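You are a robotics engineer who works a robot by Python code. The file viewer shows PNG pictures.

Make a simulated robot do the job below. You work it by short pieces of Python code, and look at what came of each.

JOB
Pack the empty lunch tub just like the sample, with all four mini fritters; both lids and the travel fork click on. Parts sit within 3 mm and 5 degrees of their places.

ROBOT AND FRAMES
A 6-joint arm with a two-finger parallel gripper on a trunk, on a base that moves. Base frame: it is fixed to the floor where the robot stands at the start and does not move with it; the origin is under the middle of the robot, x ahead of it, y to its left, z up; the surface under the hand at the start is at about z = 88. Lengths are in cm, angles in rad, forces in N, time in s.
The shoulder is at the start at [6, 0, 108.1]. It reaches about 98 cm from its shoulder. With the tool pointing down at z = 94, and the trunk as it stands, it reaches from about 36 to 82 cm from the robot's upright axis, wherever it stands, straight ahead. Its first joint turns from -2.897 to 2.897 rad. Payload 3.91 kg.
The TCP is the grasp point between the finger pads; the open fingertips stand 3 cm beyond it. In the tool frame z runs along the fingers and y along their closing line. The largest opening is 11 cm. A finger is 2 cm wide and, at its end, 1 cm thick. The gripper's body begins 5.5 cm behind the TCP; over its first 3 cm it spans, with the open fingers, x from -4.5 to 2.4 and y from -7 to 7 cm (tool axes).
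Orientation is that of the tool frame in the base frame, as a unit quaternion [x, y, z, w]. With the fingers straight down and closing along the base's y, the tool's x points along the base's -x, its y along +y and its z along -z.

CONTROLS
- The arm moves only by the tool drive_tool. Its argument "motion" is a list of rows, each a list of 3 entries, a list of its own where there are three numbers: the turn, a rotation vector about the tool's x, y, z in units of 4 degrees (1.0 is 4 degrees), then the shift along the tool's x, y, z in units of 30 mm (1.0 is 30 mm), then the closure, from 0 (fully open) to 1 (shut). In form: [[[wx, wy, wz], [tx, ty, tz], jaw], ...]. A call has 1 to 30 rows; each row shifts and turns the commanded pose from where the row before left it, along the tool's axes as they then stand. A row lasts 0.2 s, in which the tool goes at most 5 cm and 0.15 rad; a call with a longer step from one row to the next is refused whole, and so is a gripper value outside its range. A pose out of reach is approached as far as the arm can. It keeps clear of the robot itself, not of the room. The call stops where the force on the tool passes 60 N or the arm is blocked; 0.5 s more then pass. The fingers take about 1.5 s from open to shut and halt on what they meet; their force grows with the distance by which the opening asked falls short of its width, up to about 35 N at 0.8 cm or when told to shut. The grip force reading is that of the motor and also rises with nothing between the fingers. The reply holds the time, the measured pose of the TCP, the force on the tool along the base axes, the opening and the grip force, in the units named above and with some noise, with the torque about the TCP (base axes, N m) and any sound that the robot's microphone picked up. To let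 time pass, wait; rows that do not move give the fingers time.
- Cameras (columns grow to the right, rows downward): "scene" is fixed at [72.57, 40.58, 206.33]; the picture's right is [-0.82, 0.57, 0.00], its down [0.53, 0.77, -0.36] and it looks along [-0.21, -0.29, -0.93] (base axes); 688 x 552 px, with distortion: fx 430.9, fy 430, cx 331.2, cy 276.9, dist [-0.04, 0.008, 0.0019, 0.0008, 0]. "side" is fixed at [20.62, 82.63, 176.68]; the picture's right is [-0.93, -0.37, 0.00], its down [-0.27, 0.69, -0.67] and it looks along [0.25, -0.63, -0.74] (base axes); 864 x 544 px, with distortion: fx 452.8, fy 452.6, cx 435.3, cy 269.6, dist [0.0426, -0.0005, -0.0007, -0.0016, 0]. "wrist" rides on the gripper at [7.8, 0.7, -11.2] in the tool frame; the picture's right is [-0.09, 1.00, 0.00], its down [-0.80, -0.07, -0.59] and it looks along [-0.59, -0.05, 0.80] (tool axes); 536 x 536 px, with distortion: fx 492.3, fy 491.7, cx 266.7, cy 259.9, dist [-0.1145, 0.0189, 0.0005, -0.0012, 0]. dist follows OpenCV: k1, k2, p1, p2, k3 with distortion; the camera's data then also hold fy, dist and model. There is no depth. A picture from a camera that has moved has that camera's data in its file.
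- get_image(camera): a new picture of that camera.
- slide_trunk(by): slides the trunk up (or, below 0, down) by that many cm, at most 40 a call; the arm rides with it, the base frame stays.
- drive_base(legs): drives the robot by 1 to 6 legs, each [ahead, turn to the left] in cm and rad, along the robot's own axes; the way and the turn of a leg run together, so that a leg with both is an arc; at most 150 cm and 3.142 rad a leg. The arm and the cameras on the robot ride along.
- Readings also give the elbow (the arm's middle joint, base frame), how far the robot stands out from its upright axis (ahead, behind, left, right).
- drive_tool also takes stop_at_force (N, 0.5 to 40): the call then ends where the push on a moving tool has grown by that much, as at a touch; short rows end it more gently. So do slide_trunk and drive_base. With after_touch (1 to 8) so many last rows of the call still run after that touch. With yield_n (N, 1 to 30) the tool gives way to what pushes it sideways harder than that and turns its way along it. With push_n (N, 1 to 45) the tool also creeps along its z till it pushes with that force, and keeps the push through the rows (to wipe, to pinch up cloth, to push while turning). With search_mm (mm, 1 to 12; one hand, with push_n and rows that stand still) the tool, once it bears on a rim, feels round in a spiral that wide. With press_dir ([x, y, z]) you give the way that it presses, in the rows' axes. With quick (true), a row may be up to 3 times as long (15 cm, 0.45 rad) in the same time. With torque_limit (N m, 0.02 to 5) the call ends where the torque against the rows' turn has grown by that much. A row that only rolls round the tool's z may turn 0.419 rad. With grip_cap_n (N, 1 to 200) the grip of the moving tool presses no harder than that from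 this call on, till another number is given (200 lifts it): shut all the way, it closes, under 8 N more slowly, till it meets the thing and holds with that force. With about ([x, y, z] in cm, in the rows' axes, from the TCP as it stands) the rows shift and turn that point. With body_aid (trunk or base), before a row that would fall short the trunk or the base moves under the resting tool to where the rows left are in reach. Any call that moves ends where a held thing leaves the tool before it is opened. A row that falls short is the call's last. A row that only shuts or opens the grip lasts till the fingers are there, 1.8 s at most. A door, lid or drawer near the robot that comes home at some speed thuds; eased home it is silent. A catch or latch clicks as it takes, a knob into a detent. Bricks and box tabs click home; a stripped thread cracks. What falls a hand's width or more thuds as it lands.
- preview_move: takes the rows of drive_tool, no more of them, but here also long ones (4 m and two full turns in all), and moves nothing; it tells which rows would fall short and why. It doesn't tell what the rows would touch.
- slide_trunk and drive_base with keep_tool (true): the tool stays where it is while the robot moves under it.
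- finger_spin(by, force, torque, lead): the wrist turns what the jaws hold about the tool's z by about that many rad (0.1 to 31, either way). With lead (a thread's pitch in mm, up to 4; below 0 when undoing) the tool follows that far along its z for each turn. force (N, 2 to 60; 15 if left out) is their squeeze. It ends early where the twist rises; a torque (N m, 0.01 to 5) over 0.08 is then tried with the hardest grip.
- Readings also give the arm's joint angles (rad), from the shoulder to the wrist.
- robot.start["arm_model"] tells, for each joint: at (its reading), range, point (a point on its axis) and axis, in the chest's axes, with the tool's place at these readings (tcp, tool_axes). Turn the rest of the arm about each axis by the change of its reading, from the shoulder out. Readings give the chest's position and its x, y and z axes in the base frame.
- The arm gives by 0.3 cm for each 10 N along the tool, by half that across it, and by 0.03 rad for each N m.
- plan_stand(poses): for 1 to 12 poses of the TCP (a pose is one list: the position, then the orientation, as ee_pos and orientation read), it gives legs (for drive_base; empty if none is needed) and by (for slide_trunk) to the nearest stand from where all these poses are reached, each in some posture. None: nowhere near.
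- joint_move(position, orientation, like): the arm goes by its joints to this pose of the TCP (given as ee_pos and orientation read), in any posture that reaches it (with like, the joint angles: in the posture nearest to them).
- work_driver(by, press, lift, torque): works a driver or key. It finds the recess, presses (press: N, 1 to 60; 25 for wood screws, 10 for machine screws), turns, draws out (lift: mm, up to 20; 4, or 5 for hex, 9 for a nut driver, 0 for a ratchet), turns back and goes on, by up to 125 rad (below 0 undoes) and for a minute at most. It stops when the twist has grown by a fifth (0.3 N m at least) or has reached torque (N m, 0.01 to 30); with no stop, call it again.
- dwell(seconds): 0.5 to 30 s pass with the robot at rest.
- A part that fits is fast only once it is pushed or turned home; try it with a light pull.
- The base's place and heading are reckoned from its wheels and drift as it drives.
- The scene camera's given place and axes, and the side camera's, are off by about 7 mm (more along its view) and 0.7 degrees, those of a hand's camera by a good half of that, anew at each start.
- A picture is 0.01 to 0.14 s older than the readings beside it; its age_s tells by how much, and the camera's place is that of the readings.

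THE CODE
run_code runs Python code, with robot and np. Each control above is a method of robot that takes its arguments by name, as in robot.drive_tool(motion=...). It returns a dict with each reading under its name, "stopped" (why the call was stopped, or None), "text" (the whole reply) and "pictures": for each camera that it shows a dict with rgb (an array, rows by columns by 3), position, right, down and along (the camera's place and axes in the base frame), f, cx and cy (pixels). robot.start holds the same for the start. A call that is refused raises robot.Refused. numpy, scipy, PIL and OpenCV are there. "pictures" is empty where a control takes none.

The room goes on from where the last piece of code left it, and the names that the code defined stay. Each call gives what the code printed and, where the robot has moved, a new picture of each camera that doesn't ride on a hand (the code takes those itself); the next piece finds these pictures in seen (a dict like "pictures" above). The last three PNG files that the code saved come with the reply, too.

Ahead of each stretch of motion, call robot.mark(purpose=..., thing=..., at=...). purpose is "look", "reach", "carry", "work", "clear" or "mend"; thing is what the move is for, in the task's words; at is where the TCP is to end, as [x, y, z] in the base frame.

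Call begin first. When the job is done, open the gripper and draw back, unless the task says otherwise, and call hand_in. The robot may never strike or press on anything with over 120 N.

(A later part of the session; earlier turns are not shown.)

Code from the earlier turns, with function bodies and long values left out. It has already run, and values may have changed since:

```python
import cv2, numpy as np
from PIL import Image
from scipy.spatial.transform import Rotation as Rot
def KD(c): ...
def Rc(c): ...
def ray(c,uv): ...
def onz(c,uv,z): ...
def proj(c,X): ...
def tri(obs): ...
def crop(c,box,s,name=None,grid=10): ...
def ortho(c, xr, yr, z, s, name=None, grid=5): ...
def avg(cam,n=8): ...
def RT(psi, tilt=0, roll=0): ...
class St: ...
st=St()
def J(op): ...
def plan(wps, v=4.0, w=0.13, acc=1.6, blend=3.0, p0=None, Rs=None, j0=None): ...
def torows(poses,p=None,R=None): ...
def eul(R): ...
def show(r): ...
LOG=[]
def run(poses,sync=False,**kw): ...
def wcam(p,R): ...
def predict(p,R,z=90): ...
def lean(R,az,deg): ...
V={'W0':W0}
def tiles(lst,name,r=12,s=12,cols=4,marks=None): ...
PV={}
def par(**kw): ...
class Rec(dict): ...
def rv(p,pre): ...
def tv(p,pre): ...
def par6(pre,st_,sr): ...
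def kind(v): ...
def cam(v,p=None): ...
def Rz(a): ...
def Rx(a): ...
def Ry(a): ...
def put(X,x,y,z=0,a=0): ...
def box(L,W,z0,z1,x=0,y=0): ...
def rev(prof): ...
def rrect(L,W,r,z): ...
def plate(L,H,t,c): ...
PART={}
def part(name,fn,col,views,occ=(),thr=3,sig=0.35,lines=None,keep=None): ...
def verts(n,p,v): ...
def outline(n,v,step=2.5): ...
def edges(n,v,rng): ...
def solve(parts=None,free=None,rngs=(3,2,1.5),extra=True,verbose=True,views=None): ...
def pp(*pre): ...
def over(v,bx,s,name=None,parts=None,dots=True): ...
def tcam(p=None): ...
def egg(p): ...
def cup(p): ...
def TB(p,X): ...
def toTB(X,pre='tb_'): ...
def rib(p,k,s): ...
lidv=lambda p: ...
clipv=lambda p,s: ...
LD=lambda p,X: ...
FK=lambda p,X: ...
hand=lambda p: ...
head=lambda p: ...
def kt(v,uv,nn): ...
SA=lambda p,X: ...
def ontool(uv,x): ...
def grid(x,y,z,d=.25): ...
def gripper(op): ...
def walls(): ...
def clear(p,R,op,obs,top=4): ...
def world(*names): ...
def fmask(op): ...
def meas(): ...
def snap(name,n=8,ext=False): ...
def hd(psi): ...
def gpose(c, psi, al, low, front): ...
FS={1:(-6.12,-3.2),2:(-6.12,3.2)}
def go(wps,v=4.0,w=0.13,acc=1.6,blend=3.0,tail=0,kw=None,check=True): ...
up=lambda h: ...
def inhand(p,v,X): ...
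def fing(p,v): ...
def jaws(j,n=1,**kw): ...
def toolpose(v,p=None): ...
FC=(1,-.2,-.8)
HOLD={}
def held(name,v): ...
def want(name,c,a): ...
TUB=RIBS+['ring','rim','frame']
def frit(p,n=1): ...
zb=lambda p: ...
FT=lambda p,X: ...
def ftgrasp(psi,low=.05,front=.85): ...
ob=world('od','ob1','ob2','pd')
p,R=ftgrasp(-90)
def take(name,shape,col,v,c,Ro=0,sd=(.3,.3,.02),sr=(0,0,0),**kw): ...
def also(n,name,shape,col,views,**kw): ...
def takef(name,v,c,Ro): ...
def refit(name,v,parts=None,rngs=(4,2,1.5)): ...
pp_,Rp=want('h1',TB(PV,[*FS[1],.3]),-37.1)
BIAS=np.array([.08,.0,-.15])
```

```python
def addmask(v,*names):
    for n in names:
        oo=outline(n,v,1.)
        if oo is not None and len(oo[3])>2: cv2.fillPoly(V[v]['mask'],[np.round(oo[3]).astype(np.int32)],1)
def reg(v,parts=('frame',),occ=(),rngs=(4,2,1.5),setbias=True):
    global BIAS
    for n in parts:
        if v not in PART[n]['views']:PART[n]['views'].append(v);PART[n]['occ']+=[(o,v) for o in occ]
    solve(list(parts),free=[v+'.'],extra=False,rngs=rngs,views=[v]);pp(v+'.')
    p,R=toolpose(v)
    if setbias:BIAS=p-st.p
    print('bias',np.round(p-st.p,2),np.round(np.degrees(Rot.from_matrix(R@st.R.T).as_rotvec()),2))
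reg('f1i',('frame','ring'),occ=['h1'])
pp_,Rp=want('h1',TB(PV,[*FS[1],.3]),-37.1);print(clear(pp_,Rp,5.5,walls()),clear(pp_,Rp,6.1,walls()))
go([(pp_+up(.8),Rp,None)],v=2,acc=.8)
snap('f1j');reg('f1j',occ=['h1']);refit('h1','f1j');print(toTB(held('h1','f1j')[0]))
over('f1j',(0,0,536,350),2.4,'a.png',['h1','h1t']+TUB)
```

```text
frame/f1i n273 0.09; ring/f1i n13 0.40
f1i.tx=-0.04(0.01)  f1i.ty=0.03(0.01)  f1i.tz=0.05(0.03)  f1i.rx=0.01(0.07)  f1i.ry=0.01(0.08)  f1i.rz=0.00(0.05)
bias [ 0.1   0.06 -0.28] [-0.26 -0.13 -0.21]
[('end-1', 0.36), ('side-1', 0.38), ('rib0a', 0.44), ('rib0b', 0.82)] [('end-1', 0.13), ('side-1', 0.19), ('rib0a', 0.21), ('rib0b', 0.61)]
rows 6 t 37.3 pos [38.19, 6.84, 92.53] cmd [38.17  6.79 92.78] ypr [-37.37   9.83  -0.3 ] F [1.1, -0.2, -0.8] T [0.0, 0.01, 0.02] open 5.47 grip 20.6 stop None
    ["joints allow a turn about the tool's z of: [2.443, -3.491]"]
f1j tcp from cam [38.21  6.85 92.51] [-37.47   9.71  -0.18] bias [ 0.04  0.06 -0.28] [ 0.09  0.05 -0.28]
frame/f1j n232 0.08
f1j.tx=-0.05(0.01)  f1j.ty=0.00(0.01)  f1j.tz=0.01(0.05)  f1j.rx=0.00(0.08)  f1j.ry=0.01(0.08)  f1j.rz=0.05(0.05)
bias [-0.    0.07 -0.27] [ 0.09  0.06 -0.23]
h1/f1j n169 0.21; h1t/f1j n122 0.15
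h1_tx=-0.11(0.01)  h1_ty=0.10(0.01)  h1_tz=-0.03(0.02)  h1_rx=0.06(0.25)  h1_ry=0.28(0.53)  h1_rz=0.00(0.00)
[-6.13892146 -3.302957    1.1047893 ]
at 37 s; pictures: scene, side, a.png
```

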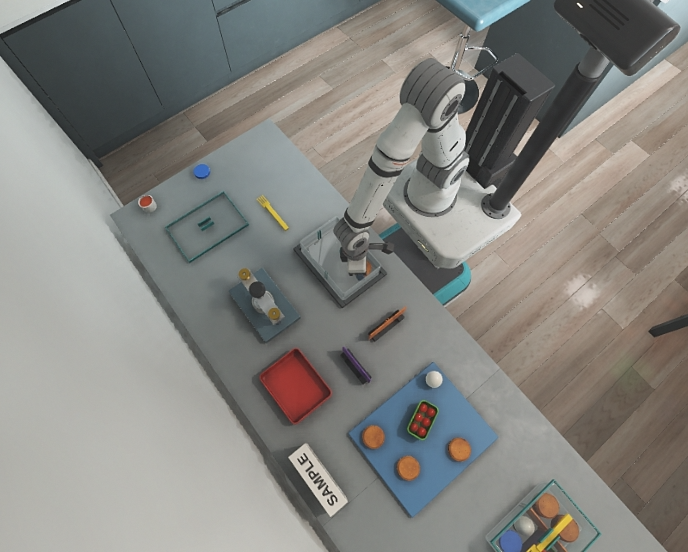

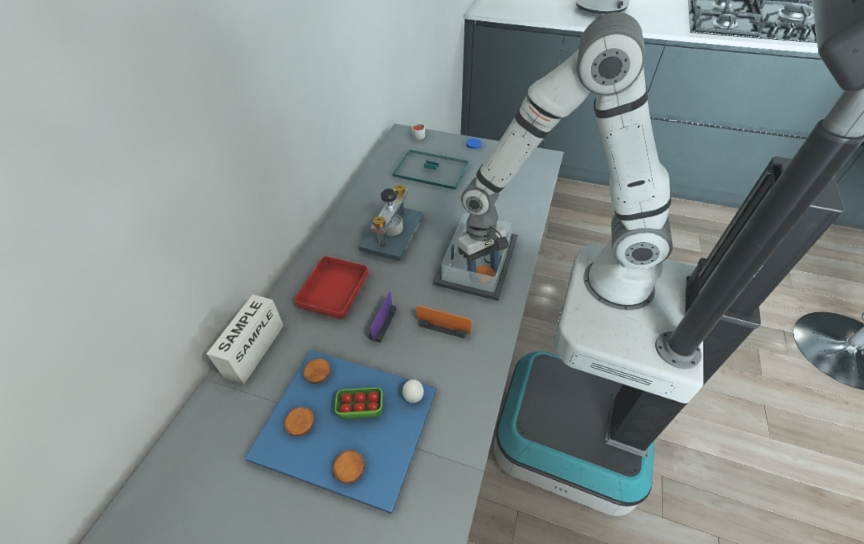

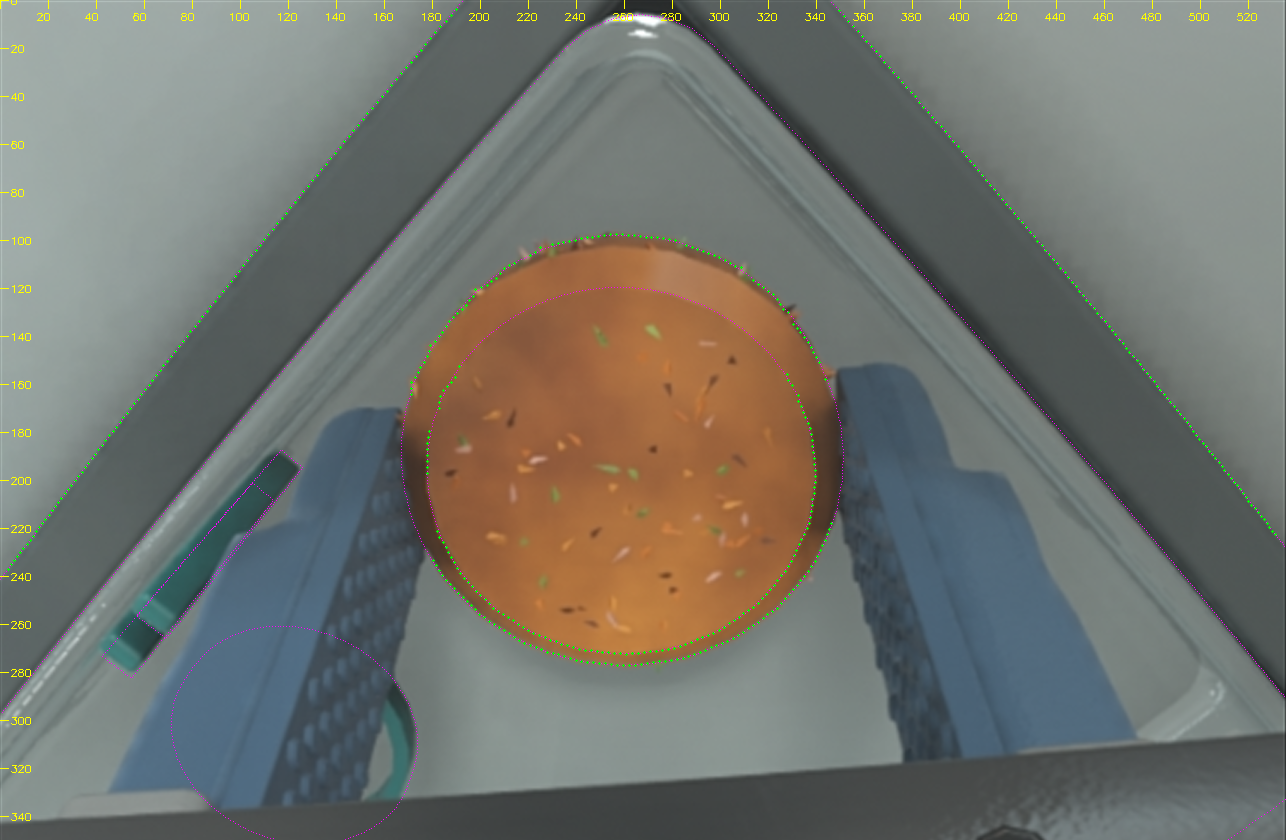

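```python
r=go([(pp_+up(-.12),Rp,None)],v=.25,acc=.25,tail=2,kw=dict(stop_at_force=4))
snap('f1k');reg('f1k',occ=['h1']);refit('h1','f1k');print(toTB(held('h1','f1k')[0]))
robot.mark(purpose='clear',thing='mini fritter',at=(pp_+up(9)).tolist())
jaws(J(6.05));snap('f1l')
def placed(name,v,k,z):
    par(**{name+'_u':(FS[k][0],.5),name+'_w':(FS[k][1],.5),name+'_z':(z,.1)})
    o=lambda p:np.array([p[name+'_u'],p[name+'_w'],p[name+'_z']])
    part(name,lambda p:TB(p,frit(p)+o(p)),FC,[v]);part(name+'t',lambda p:TB(p,frit(p)[144:]+o(p)),(1,.8,.3),[v],thr=2);refit(name,v)
reg('f1l',occ=['h1']);placed('q1','f1l',1,.3)
over('f1l',(0,0,536,350),2.4,'a.png',['q1','q1t']+TUB)
```

```text
rows 7 t 39.1 pos [38.26, 6.8, 91.73] cmd [38.27  6.78 91.86] ypr [-37.37   9.69  -0.37] F [1.0, 1.1, 0.2] T [-0.02, 0.03, -0.02] open 5.47 grip 20.6 stop stopped in row 7: the force on the tool changed by as much as was asked; the commanded pose now lies on the row's line, as far along as the tool got
    ['mean force: [-0.75, 0.34, 0.52]', "joints allow a turn about the tool's z of: [2.443, -3.491]", "stopped in row 7: the force on the tool changed by as much as was asked; the commanded pose now lies on the row's line, as far along as the tool got"]
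f1k tcp from cam [38.24  6.83 91.65] [-37.44   9.82  -0.27] bias [-0.02  0.03 -0.08] [ 0.16  0.05 -0.08]
frame/f1k n219 0.04
f1k.tx=0.03(0.01)  f1k.ty=-0.02(0.01)  f1k.tz=-0.01(0.05)  f1k.rx=-0.00(0.08)  f1k.ry=-0.00(0.08)  f1k.rz=0.01(0.05)
bias [ 0.01  0.01 -0.09] [ 0.16  0.04 -0.07]
h1/f1k n163 0.23; h1t/f1k n132 0.14
h1_tx=-0.11(0.01)  h1_ty=0.10(0.01)  h1_tz=-0.04(0.02)  h1_rx=0.05(0.24)  h1_ry=0.35(0.50)  h1_rz=0.00(0.00)
[-6.09081512 -3.20228063  0.22678221]
t 40.0 pos [38.27, 6.81, 91.71] cmd [38.26  6.8  91.73] ypr [-37.48   9.93  -0.34] F [0.1, -0.7, -0.2] T [0.0, 0.01, 0.03] open 6.08 grip 0.0 stop None
    ['mean force: [0.23, 0.11, 0.4]', "joints allow a turn about the tool's z of: [2.443, -3.491]"]
f1l tcp from cam [38.26  6.83 91.63] [-37.44   9.82  -0.27] bias [-0.    0.03 -0.1 ] [ 0.16  0.05 -0.08]
frame/f1l n218 0.04
f1l.tx=0.03(0.01)  f1l.ty=-0.02(0.01)  f1l.tz=-0.01(0.05)  f1l.rx=-0.00(0.08)  f1l.ry=-0.00(0.08)  f1l.rz=0.01(0.05)
bias [ 0.02  0.01 -0.11] [ 0.16  0.05 -0.08]
q1/f1l n199 0.21; q1t/f1l n144 0.15
q1_u=-6.21(0.01)  q1_w=-3.22(0.01)  q1_z=0.22(0.01)
at 40 s; pictures: scene, side, a.png
```

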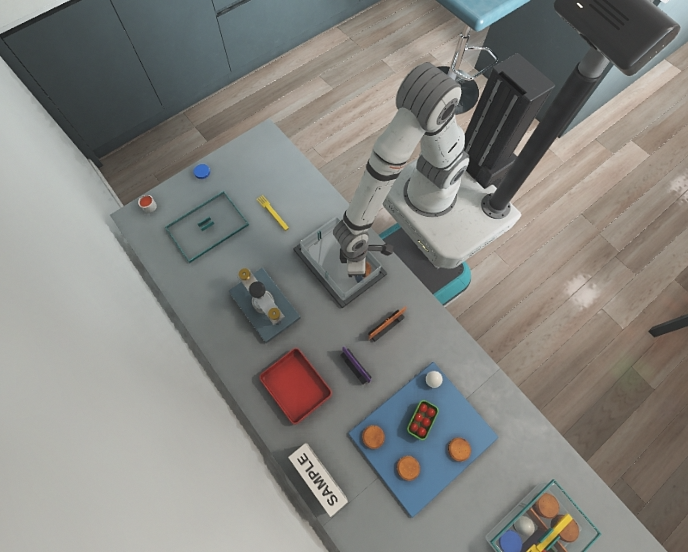

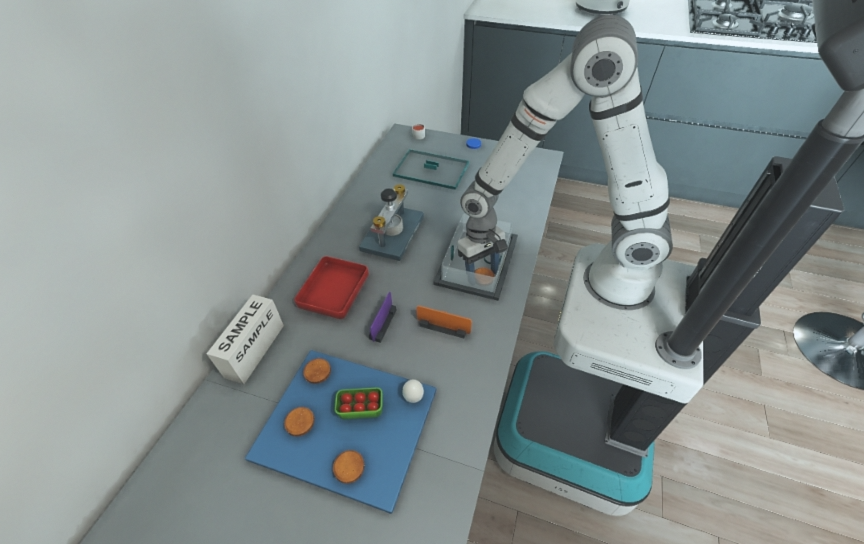

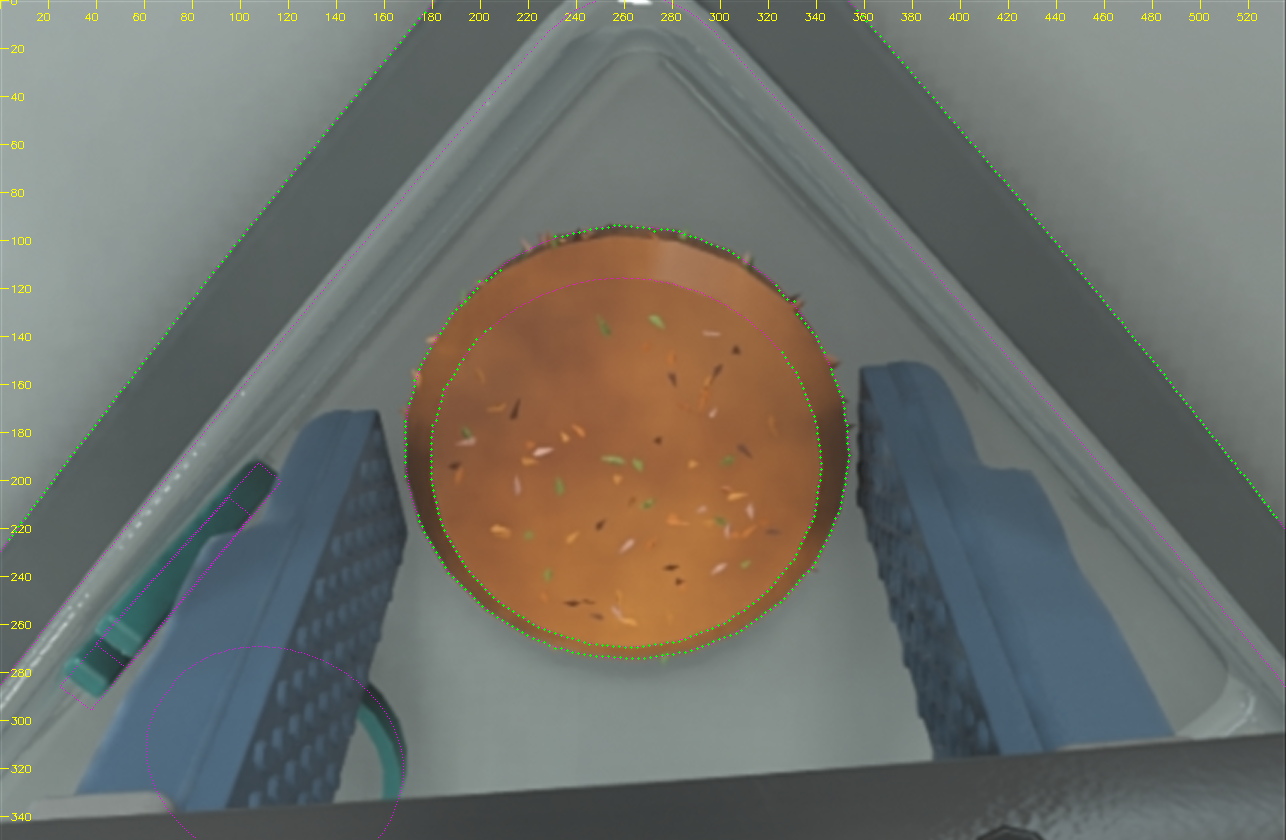

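```python
st.R=Rp.copy();st.p=np.array([38.27,6.78,91.73])
def run(poses,**kw):
    rows=torows(poses);p0=st.p.copy()
    for i in range(0,len(rows),30):
        r=robot.drive_tool(motion=rows[i:i+30],**kw)
        if r['stopped']: break
    st.p,st.R,st.jaw=poses[-1]; st.last=r; LOG.append((st.p.copy(),st.R.copy(),{k:v for k,v in r.items() if k!='pictures'}))
    show(r)
    if r['stopped']:
        m=np.array(r['ee_pos'],float)
        if "row's line" in r['stopped']:
            Q=[p0]+[q[0] for q in poses];c=[(np.linalg.norm(Q[i]+t*(Q[i+1]-Q[i])-m),i,t) for i in range(len(poses)) for t in np.linspace(0,1,41)]
            _,i,t=min(c);st.p=Q[i]+t*(Q[i+1]-Q[i]);st.R=poses[i][1]
        else: st.p=m; st.R=Rot.from_quat(r['orientation']).as_matrix()
    return r
def show(r):
    R=Rot.from_quat(r['orientation']).as_matrix()
    print('t',r['clock'],'pos',r['ee_pos'],'cmd',np.round(st.p,2),'ypr',eul(R),'F',r['ft_force'],'T',r['torque'],'open',r['opening'],'grip',r['grasp_force'])
    ex=[l for l in r['text'].split('\n') if not any(l.startswith(k) for k in ['clock','ee_pos','orientation','ft_force','torque','opening','grasp_force','joint angles','joints allow','elbow','trunk travel','robot x','stands out','chest'])]
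    if ex: print('   ',ex)
def ok(r):
    if r['stopped']: raise Exception(r['stopped'])
def pickf(i,psi,al,mid=None):
    global BIAS
    f='f%d'%i;c=[PV[f+'_x'],PV[f+'_y'],zb(PV)];p,R=gpose(c,psi,al,.15,.78)
    robot.mark(purpose='reach',thing='mini fritter',at=p.tolist())
    here=st.p+BIAS
    ok(go([([here[0],here[1],102.],None,None)]+(mid or [])+[([p[0],p[1],102.],R,J(7.2)),(p+up(2.5),R,None)],blend=[2.5]+[4]*3))
    snap(f+'a');reg(f+'a',(f,f+'t'),rngs=(5,3,2))
    ok(go([(p,R,None)],acc=.8));jaws(1.,grip_cap_n=20);snap(f+'c')
    takef('h%d'%i,f+'c',c,psi);par(**{'h%d_rx'%i:(0,.2),'h%d_ry'%i:(0,.5),'h%d_tz'%i:(0,.08)});refit('h%d'%i,f+'c')
    Image.fromarray(np.hstack([over(f+'a',(90,40,450,320),2,None,[f,f+'t']),over(f+'c',(90,40,450,320),2,None,['h%d'%i,'h%dt'%i])])).save('a.png')
    print('in tool',HOLD['h%d'%i](PV)[0])
print(HOLD['h1'](PV)[0])
BIAS=np.array([0.02,0.03,-.15])
pickf(2,-50,-10)
```

```text
[-2.35631547e-02  9.74810682e-04  3.30957018e+00]
rows 21 t 44.7 pos [47.84, 60.76, 95.23] cmd [47.64 60.61 95.09] ypr [-50.39  10.06   0.09] F [-0.1, -1.0, 0.2] T [0.0, -0.02, -0.01] open 7.25 grip 0.0
f2a tcp from cam [47.78 60.57 95.01] [-5.040e+01  1.014e+01 -1.000e-02] bias [ 0.13 -0.04 -0.08] [ 0.11  0.1  -0.4 ]
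f2/f2a n201 0.19; f2t/f2a n136 0.17
f2a.tx=0.10(0.01)  f2a.ty=0.08(0.01)  f2a.tz=0.02(0.02)  f2a.rx=0.02(0.08)  f2a.ry=-0.02(0.08)  f2a.rz=-0.00(0.08)
bias [ 0.24  0.04 -0.06] [ 0.12  0.08 -0.4 ]
rows 4 t 45.8 pos [47.63, 60.73, 92.52] cmd [47.43 60.6  92.51] ypr [-50.24  10.06   0.1 ] F [-0.6, -0.5, -0.6] T [-0.02, -0.02, 0.01] open 7.25 grip 0.1
t 47.9 pos [47.66, 60.74, 92.55] cmd [47.43 60.6  92.51] ypr [-5.025e+01  1.011e+01 -5.000e-02] F [-0.2, 0.8, 0.1] T [-0.01, -0.03, 0.02] open 5.45 grip 20.9
    ['mean force: [0.24, -0.17, 0.26]']
f2c tcp from cam [47.76 60.59 92.56] [-50.35  10.21  -0.06] bias [ 0.34 -0.01  0.05] [ 0.12  0.18 -0.34]
h2/f2c n168 0.24; h2t/f2c n132 0.15
h2_tx=0.00(0.01)  h2_ty=0.05(0.01)  h2_tz=0.11(0.02)  h2_rx=0.00(0.18)  h2_ry=-0.02(0.32)  h2_rz=0.00(0.00)
in tool [ 2.24889897e-01 -9.46058018e-04  3.37633951e+00]
at 48 s; pictures: scene, side, a.png
```

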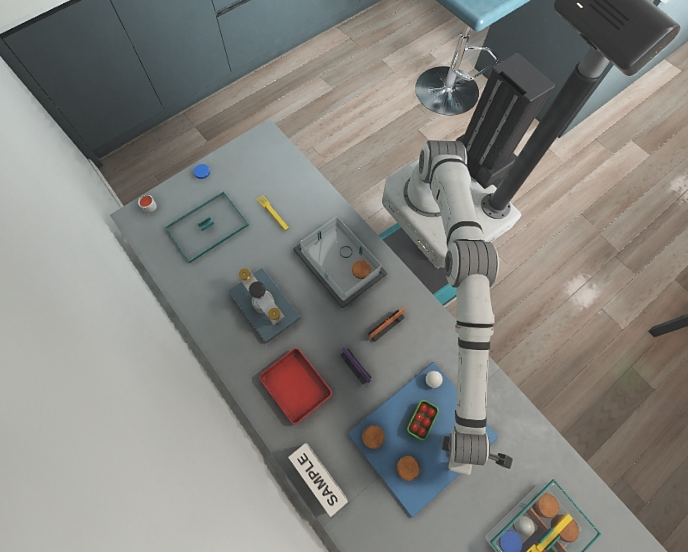

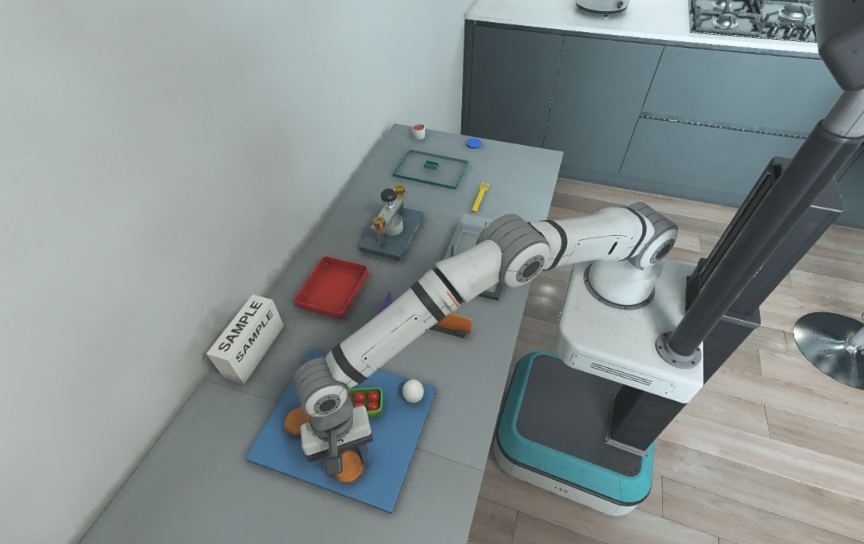

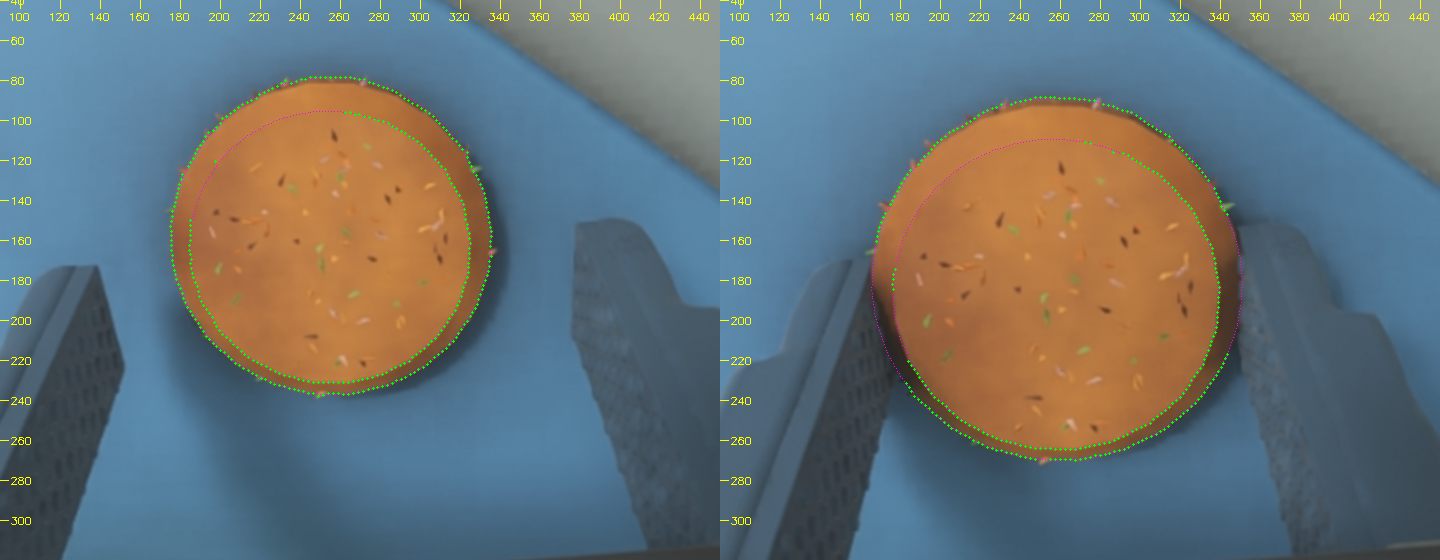

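```python
np.set_printoptions(suppress=True,precision=3)
FL=.22
def Tv(u,w,z=0): return Rz(PV['tb_a'])@np.array([u,w,z])
def carryf(i,k,z,psi,bias):
    global BIAS
    h='h%d'%i;f='f%d'%i;q,Rq=want(h,TB(PV,[*FS[k],z]),psi);sg=-np.sign(FS[k][1])
    robot.mark(purpose='carry',thing='mini fritter',at=q.tolist())
    BIAS=np.array(bias);here=st.p+BIAS
    ok(go([([here[0],here[1],102.],None,None),(q*[1,1,0]+Tv(.6,.5*sg,102),Rq,None),(q+Tv(.25,.2*sg,4),Rq,None),(q+Tv(.15,.1*sg,1.2),Rq,None)],blend=[2.5,3,1],v=3.5,acc=1.2))
    snap(f+'j');refit(h,f+'j');reg(f+'j',occ=[h]);print('at',toTB(held(h,f+'j')[0]))
    over(f+'j',(0,0,536,350),2,'a.png',[h,h+'t']+TUB)
def setf(i,k,z,psi):
    h='h%d'%i;f='f%d'%i;q,Rq=want(h,TB(PV,[*FS[k],z]),psi)
    ok(go([(q,Rq,None)],v=.5,acc=.3))
    robot.mark(purpose='clear',thing='mini fritter',at=q.tolist())
    jaws(J(6.05));snap(f+'l');reg(f+'l',occ=[h]);placed('q%d'%i,f+'l',k,z)
    over(f+'l',(0,0,536,350),2,'b.png',['q%d'%i,'q%dt'%i]+TUB)
carryf(2,1,FL+1.68,-37.1,[.05,.05,-.05])
```

```text
rows 24 t 53.1 pos [38.5, 6.54, 94.67] cmd [38.54  6.47 94.58] ypr [-37.63  10.41  -0.4 ] F [-0.6, 0.0, -0.6] T [0.01, 0.0, 0.0] open 5.45 grip 20.4
f2j tcp from cam [38.49  6.47 94.55] [-37.76  10.36  -0.2 ] bias [-0.05  0.   -0.03] [-0.03  0.18 -0.29]
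h2/f2j n123 0.22; h2t/f2j n113 0.16
h2_tx=0.01(0.01)  h2_ty=0.05(0.00)  h2_tz=0.10(0.02)  h2_rx=-0.01(0.18)  h2_ry=0.01(0.39)  h2_rz=0.00(0.00)
frame/f2j n239 0.05
f2j.tx=0.01(0.01)  f2j.ty=0.01(0.01)  f2j.tz=-0.00(0.05)  f2j.rx=0.00(0.08)  f2j.ry=-0.00(0.08)  f2j.rz=0.01(0.05)
bias [-0.04  0.01 -0.03] [-0.03  0.18 -0.28]
at [-5.934 -3.2    3.116]
at 53 s; pictures: scene, side, a.png
```

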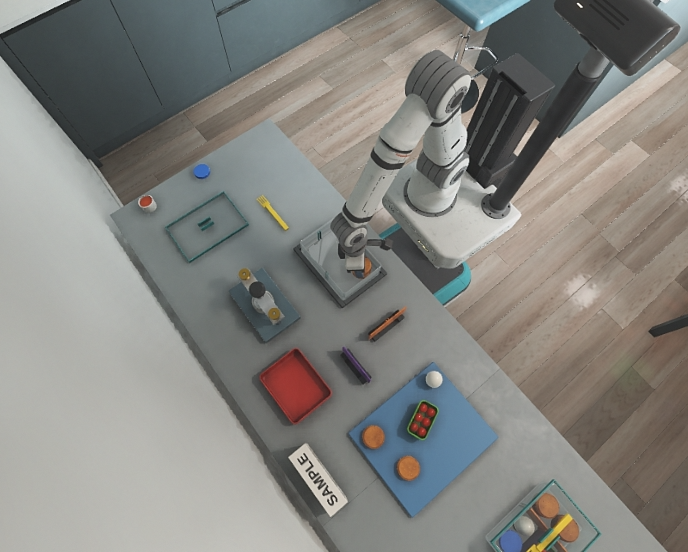

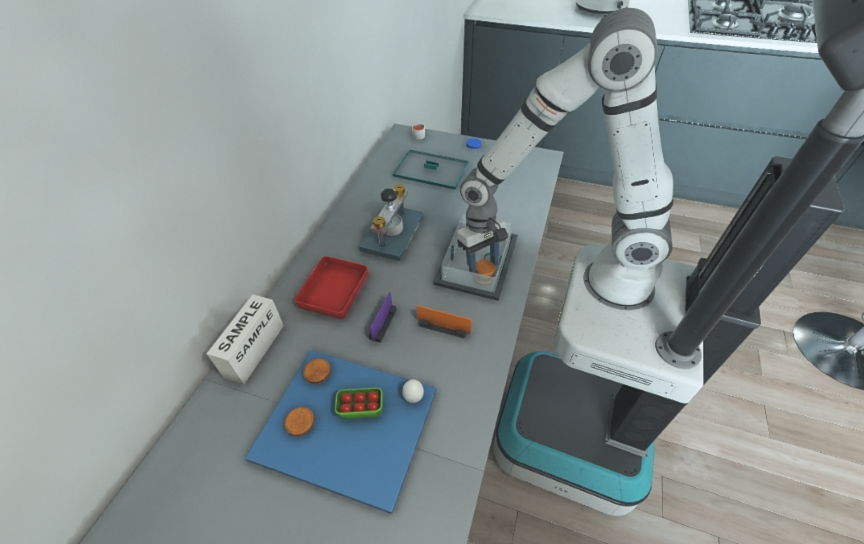

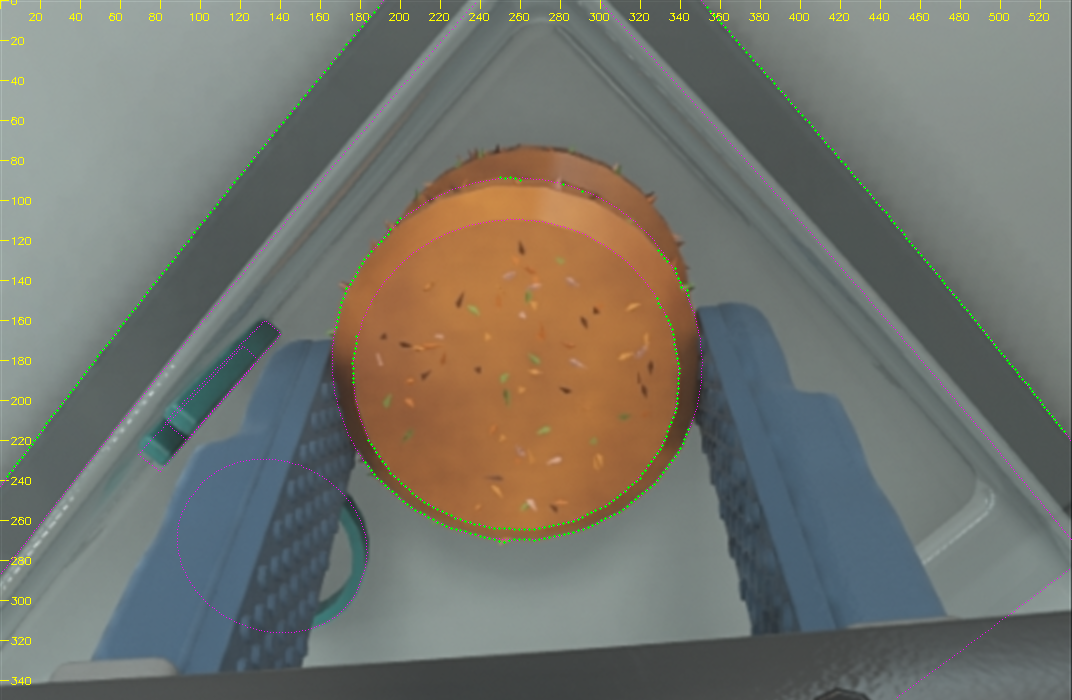

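```python
setf(2,1,FL+1.68,-37.1)
```

```text
rows 4 t 54.1 pos [38.47, 6.65, 93.56] cmd [38.53  6.65 93.37] ypr [-37.63  10.41  -0.4 ] F [-0.3, 0.5, 0.8] T [-0.03, 0.01, 0.02] open 5.45 grip 20.8
t 54.9 pos [38.5, 6.65, 93.52] cmd [38.53  6.65 93.37] ypr [-37.63  10.41  -0.4 ] F [-0.6, -0.4, 0.6] T [-0.01, -0.04, 0.02] open 6.04 grip 0.0
    ['mean force: [-0.24, -0.14, 0.28]']
f2l tcp from cam [38.65  6.6  93.36] [-37.78  10.34  -0.24] bias [ 0.12 -0.05 -0.  ] [-0.06  0.22 -0.3 ]
frame/f2l n230 0.07
f2l.tx=-0.12(0.01)  f2l.ty=0.06(0.01)  f2l.tz=0.03(0.05)  f2l.rx=0.02(0.08)  f2l.ry=0.03(0.08)  f2l.rz=0.04(0.05)
bias [0.   0.01 0.02] [-0.04  0.25 -0.26]
q2/f2l n147 0.22; q2t/f2l n148 0.18
q2_u=-6.12(0.01)  q2_w=-3.17(0.01)  q2_z=1.99(0.02)
at 55 s; pictures: scene, side, b.png
```

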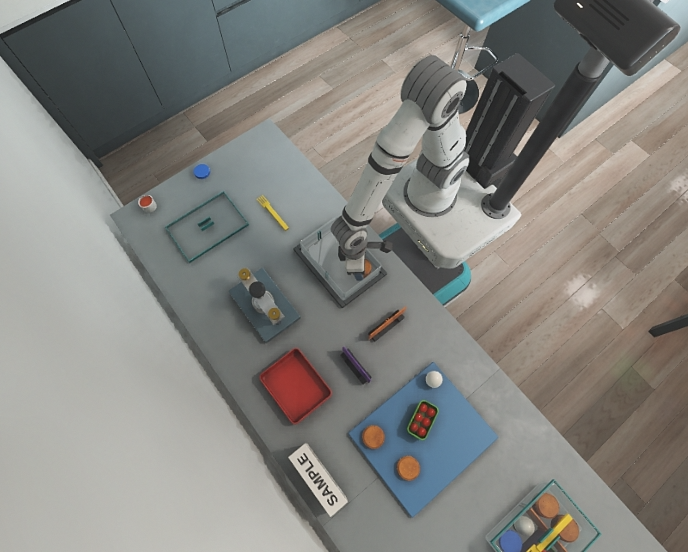

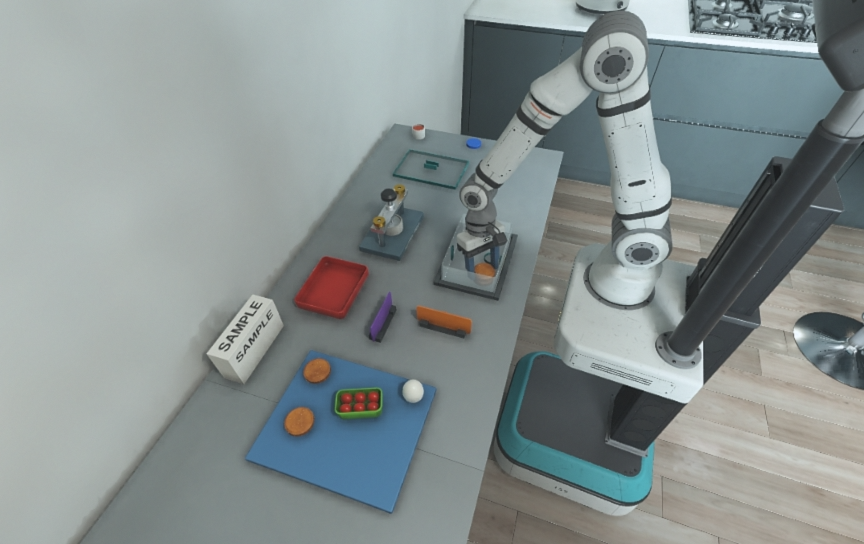

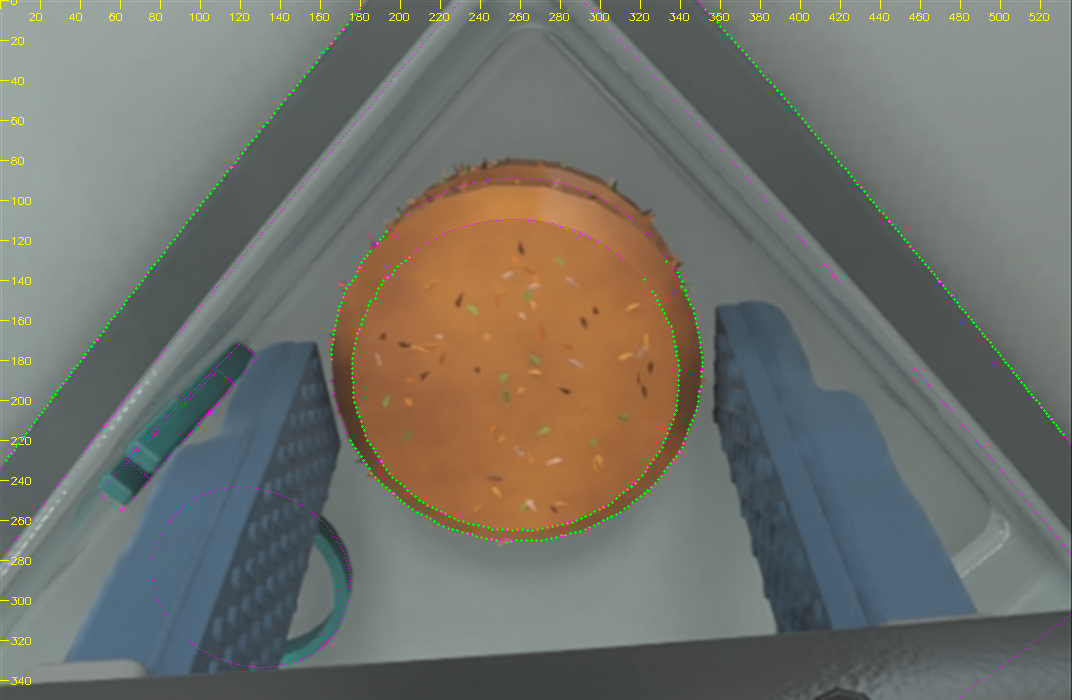

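```python
BIAS=np.array([.1,.03,-.02])
pickf(4,42.9,10)
```

```text
rows 18 t 59.0 pos [62.64, 45.54, 94.93] cmd [62.49 45.63 94.96] ypr [42.7  -9.86  0.33] F [0.2, -0.1, -0.3] T [-0.02, 0.02, -0.01] open 7.13 grip 0.1
f4a tcp from cam [62.78 45.6  94.77] [42.64 -9.76  0.55] bias [ 0.3  -0.03 -0.2 ] [ 0.23  0.54 -0.16]
f4/f4a n197 0.20; f4t/f4a n103 0.37
f4a.tx=-0.03(0.01)  f4a.ty=-0.03(0.01)  f4a.tz=0.04(0.02)  f4a.rx=0.00(0.08)  f4a.ry=0.00(0.08)  f4a.rz=0.00(0.08)
bias [ 0.27 -0.06 -0.16] [ 0.24  0.55 -0.16]
rows 4 t 60.2 pos [62.52, 45.71, 92.54] cmd [62.32 45.72 92.6 ] ypr [42.59 -9.86  0.34] F [-0.5, 0.3, -0.5] T [0.01, 0.01, 0.0] open 7.13 grip 0.0
t 61.5 pos [62.45, 45.79, 92.61] cmd [62.32 45.72 92.6 ] ypr [42.72 -9.88  0.08] F [-0.5, 0.4, 0.2] T [-0.03, -0.02, 0.0] open 5.44 grip 20.9
    ['mean force: [-0.18, 0.09, 0.47]']
f4c tcp from cam [62.54 45.54 92.57] [42.62 -9.8   0.13] bias [ 0.22 -0.18 -0.03] [-0.04  0.24 -0.26]
h4/f4c n162 0.20; h4t/f4c n85 0.30
h4_tx=-0.08(0.02)  h4_ty=-0.05(0.01)  h4_tz=0.09(0.02)  h4_rx=0.01(0.16)  h4_ry=-0.44(0.29)  h4_rz=0.00(0.00)
in tool [-0.188 -0.001  3.395]
at 62 s; pictures: scene, side, a.png
```

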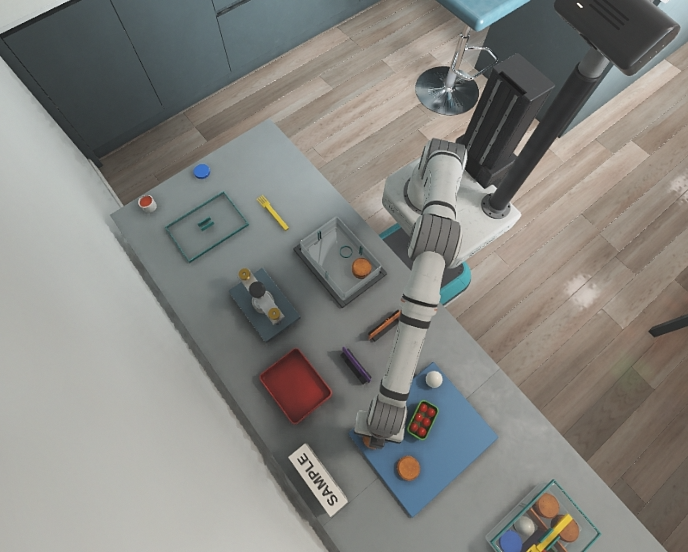

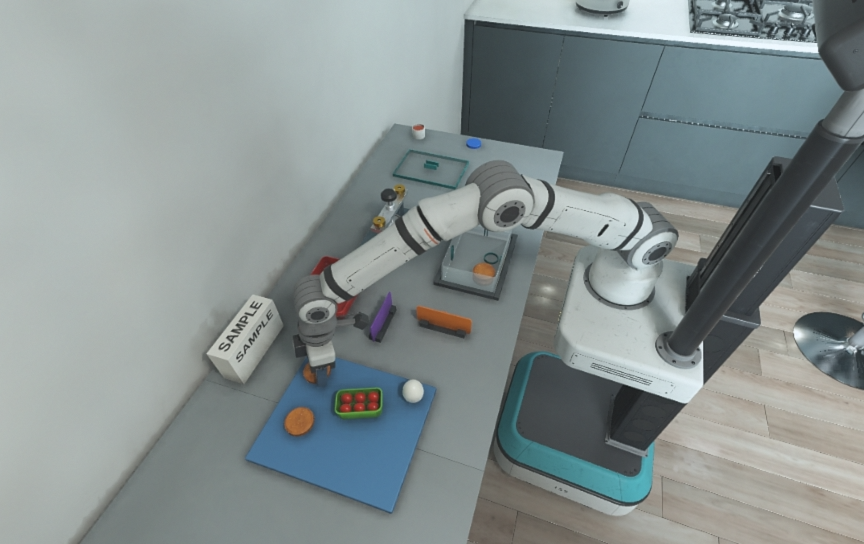

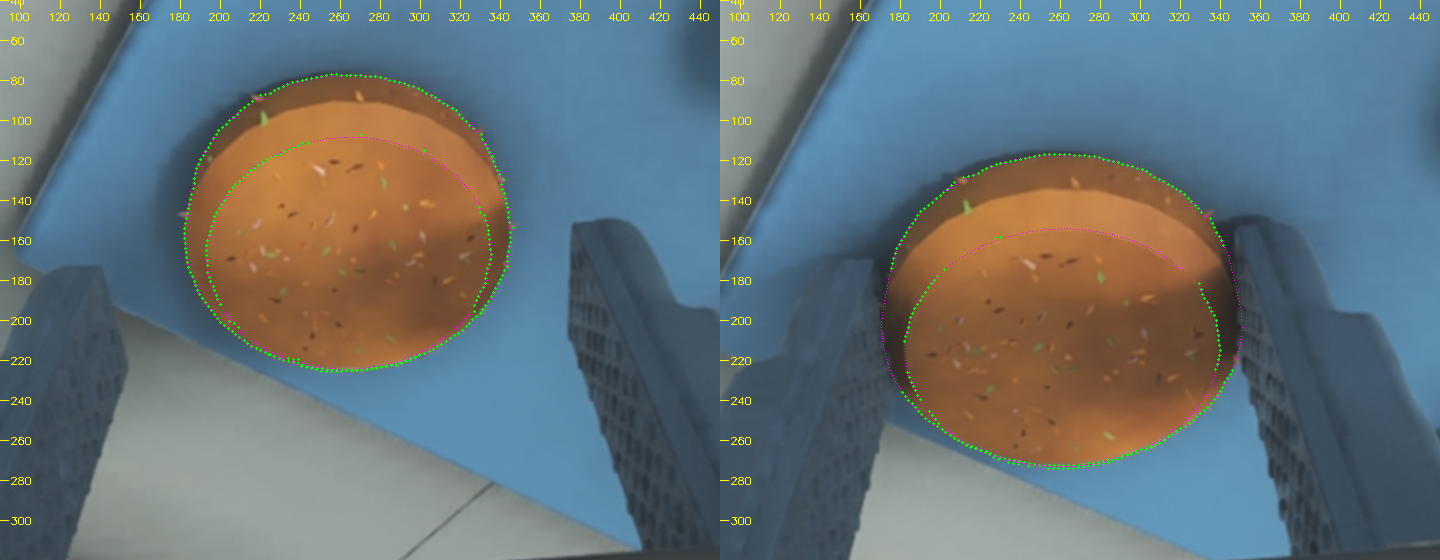

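```python
part('frame2',PART['frame']['fn'],(-1,-1,-1),[],thr=2.5)
def carryf(i,k,z,psi,bias):
    global BIAS
    h='h%d'%i;f='f%d'%i;q,Rq=want(h,TB(PV,[*FS[k],z]),psi);sg=-np.sign(FS[k][1])
    print(clear(q,Rq,6.05,dict(walls(),**world('q1','q2'))))
    robot.mark(purpose='carry',thing='mini fritter',at=q.tolist())
    BIAS=np.array(bias);here=st.p+BIAS
    ok(go([([here[0],here[1],102.],None,None),(q*[1,1,0]+Tv(.6,.4*sg,102),Rq,None),(q+Tv(.15,.15*sg,4),Rq,None),(q+Tv(.1,.1*sg,1.2),Rq,None)],blend=[2.5,3,1],v=3.5,acc=1.2))
    snap(f+'j');refit(h,f+'j');print('at',toTB(held(h,f+'j')[0]))
    over(f+'j',(0,0,536,350),2.4,'a.png',[h,h+'t','q1','q2','q2t']+TUB)
carryf(4,2,.26,42.9,[.05,.03,-.03])
```

```text
[('rib1a', 0.22), ('end-1', 0.28), ('side+1', 0.38), ('q2', 0.38)]
rows 21 t 66.2 pos [43.56, 7.03, 92.95] cmd [43.54  6.83 92.96] ypr [42.68 -9.22  0.59] F [-1.3, 0.0, -1.3] T [-0.04, -0.02, 0.0] open 5.44 grip 21.0
f4j tcp from cam [43.65  6.78 93.  ] [42.51 -9.22  0.69] bias [ 0.11 -0.05  0.04] [ 0.32  0.48 -0.02]
h4/f4j n165 0.17; h4t/f4j n80 0.34
h4_tx=-0.07(0.02)  h4_ty=-0.05(0.01)  h4_tz=0.08(0.02)  h4_rx=0.14(0.15)  h4_ry=-0.17(0.28)  h4_rz=0.00(0.00)
at [-5.963  3.133  1.52 ]
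at 66 s; pictures: scene, side, a.png
```

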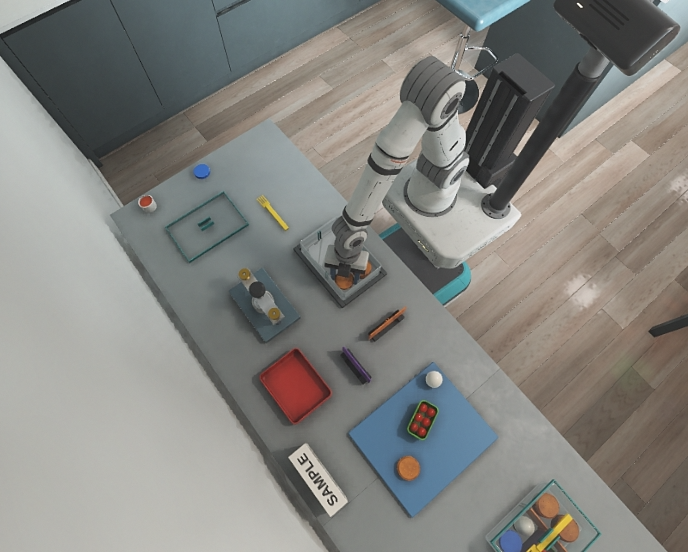

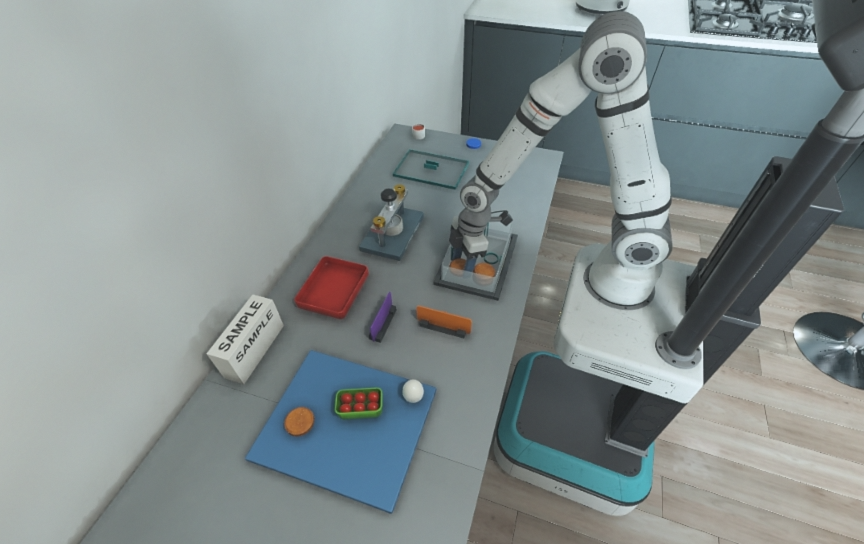

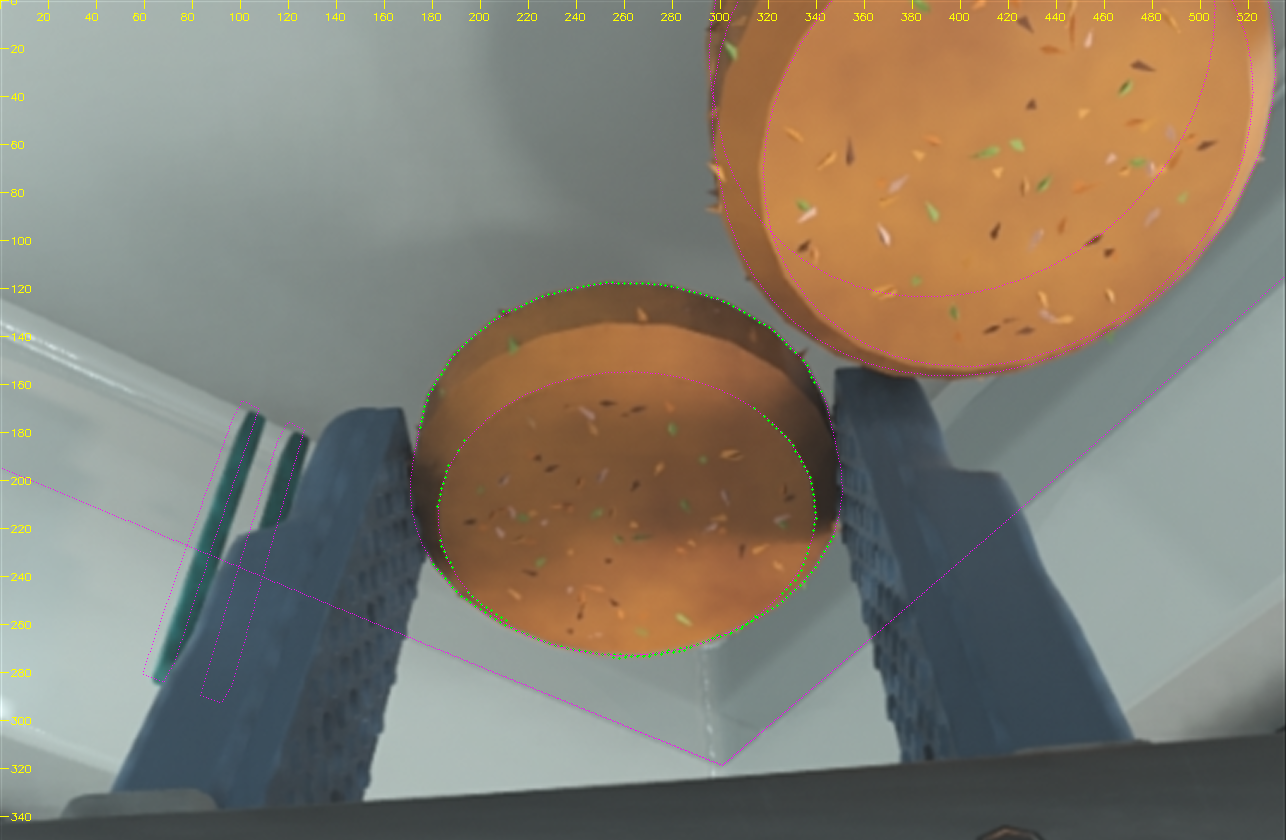

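```python
RP=('frame2','q2t','rib1a','rib1b')
reg('f4j',RP,occ=['h4'],rngs=(5,3,2));print(toTB(held('h4','f4j')[0]))
def setf(i,k,z,psi):
    h='h%d'%i;f='f%d'%i;q,Rq=want(h,TB(PV,[*FS[k],z]),psi)
    ok(go([(q,Rq,None)],v=.5,acc=.3))
    robot.mark(purpose='clear',thing='mini fritter',at=q.tolist())
    jaws(J(6.05));snap(f+'l');reg(f+'l',RP,occ=[h],rngs=(5,3,2));placed('q%d'%i,f+'l',k,z)
    over(f+'l',(0,0,536,350),2,'b.png',['q%d'%i,'q%dt'%i]+list(RP))
setf(4,2,.26,42.9)
```

```text
frame2/f4j n225 0.45; q2t/f4j n93 1.08; rib1a/f4j n21 0.24; rib1b/f4j n68 0.30
f4j.tx=-0.11(0.01)  f4j.ty=-0.13(0.01)  f4j.tz=0.09(0.01)  f4j.rx=-0.11(0.06)  f4j.ry=0.15(0.05)  f4j.rz=-0.18(0.05)
bias [-0.   -0.18  0.13] [ 0.21  0.63 -0.2 ]
[-5.834  3.008  1.604]
rows 5 t 67.5 pos [43.72, 7.31, 91.82] cmd [43.67  7.13 91.61] ypr [42.62 -9.48 -0.  ] F [0.8, -0.4, 3.7] T [0.02, -0.02, -0.01] open 5.44 grip 21.1
t 68.5 pos [43.73, 7.31, 91.8] cmd [43.67  7.13 91.61] ypr [42.58 -9.33 -0.07] F [0.0, 0.8, 0.4] T [-0.04, 0.01, 0.01] open 6.0 grip 0.1
    ['mean force: [-0.27, 0.17, 0.25]']
f4l tcp from cam [43.69  7.09 91.75] [42.56 -9.25  0.11] bias [ 0.02 -0.04  0.14] [-0.17  0.36 -0.07]
frame2/f4l n180 0.42; q2t/f4l n99 0.96; rib1a/f4l n15 0.25; rib1b/f4l n66 0.29
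f4l.tx=-0.04(0.01)  f4l.ty=-0.07(0.01)  f4l.tz=0.11(0.01)  f4l.rx=-0.08(0.05)  f4l.ry=0.17(0.05)  f4l.rz=-0.21(0.05)
bias [-0.02 -0.1   0.25] [-0.24  0.53 -0.28]
q4/f4l n169 0.18; q4t/f4l n82 0.26
q4_u=-6.19(0.01)  q4_w=3.18(0.01)  q4_z=0.38(0.01)
at 69 s; pictures: scene, side, b.png
```

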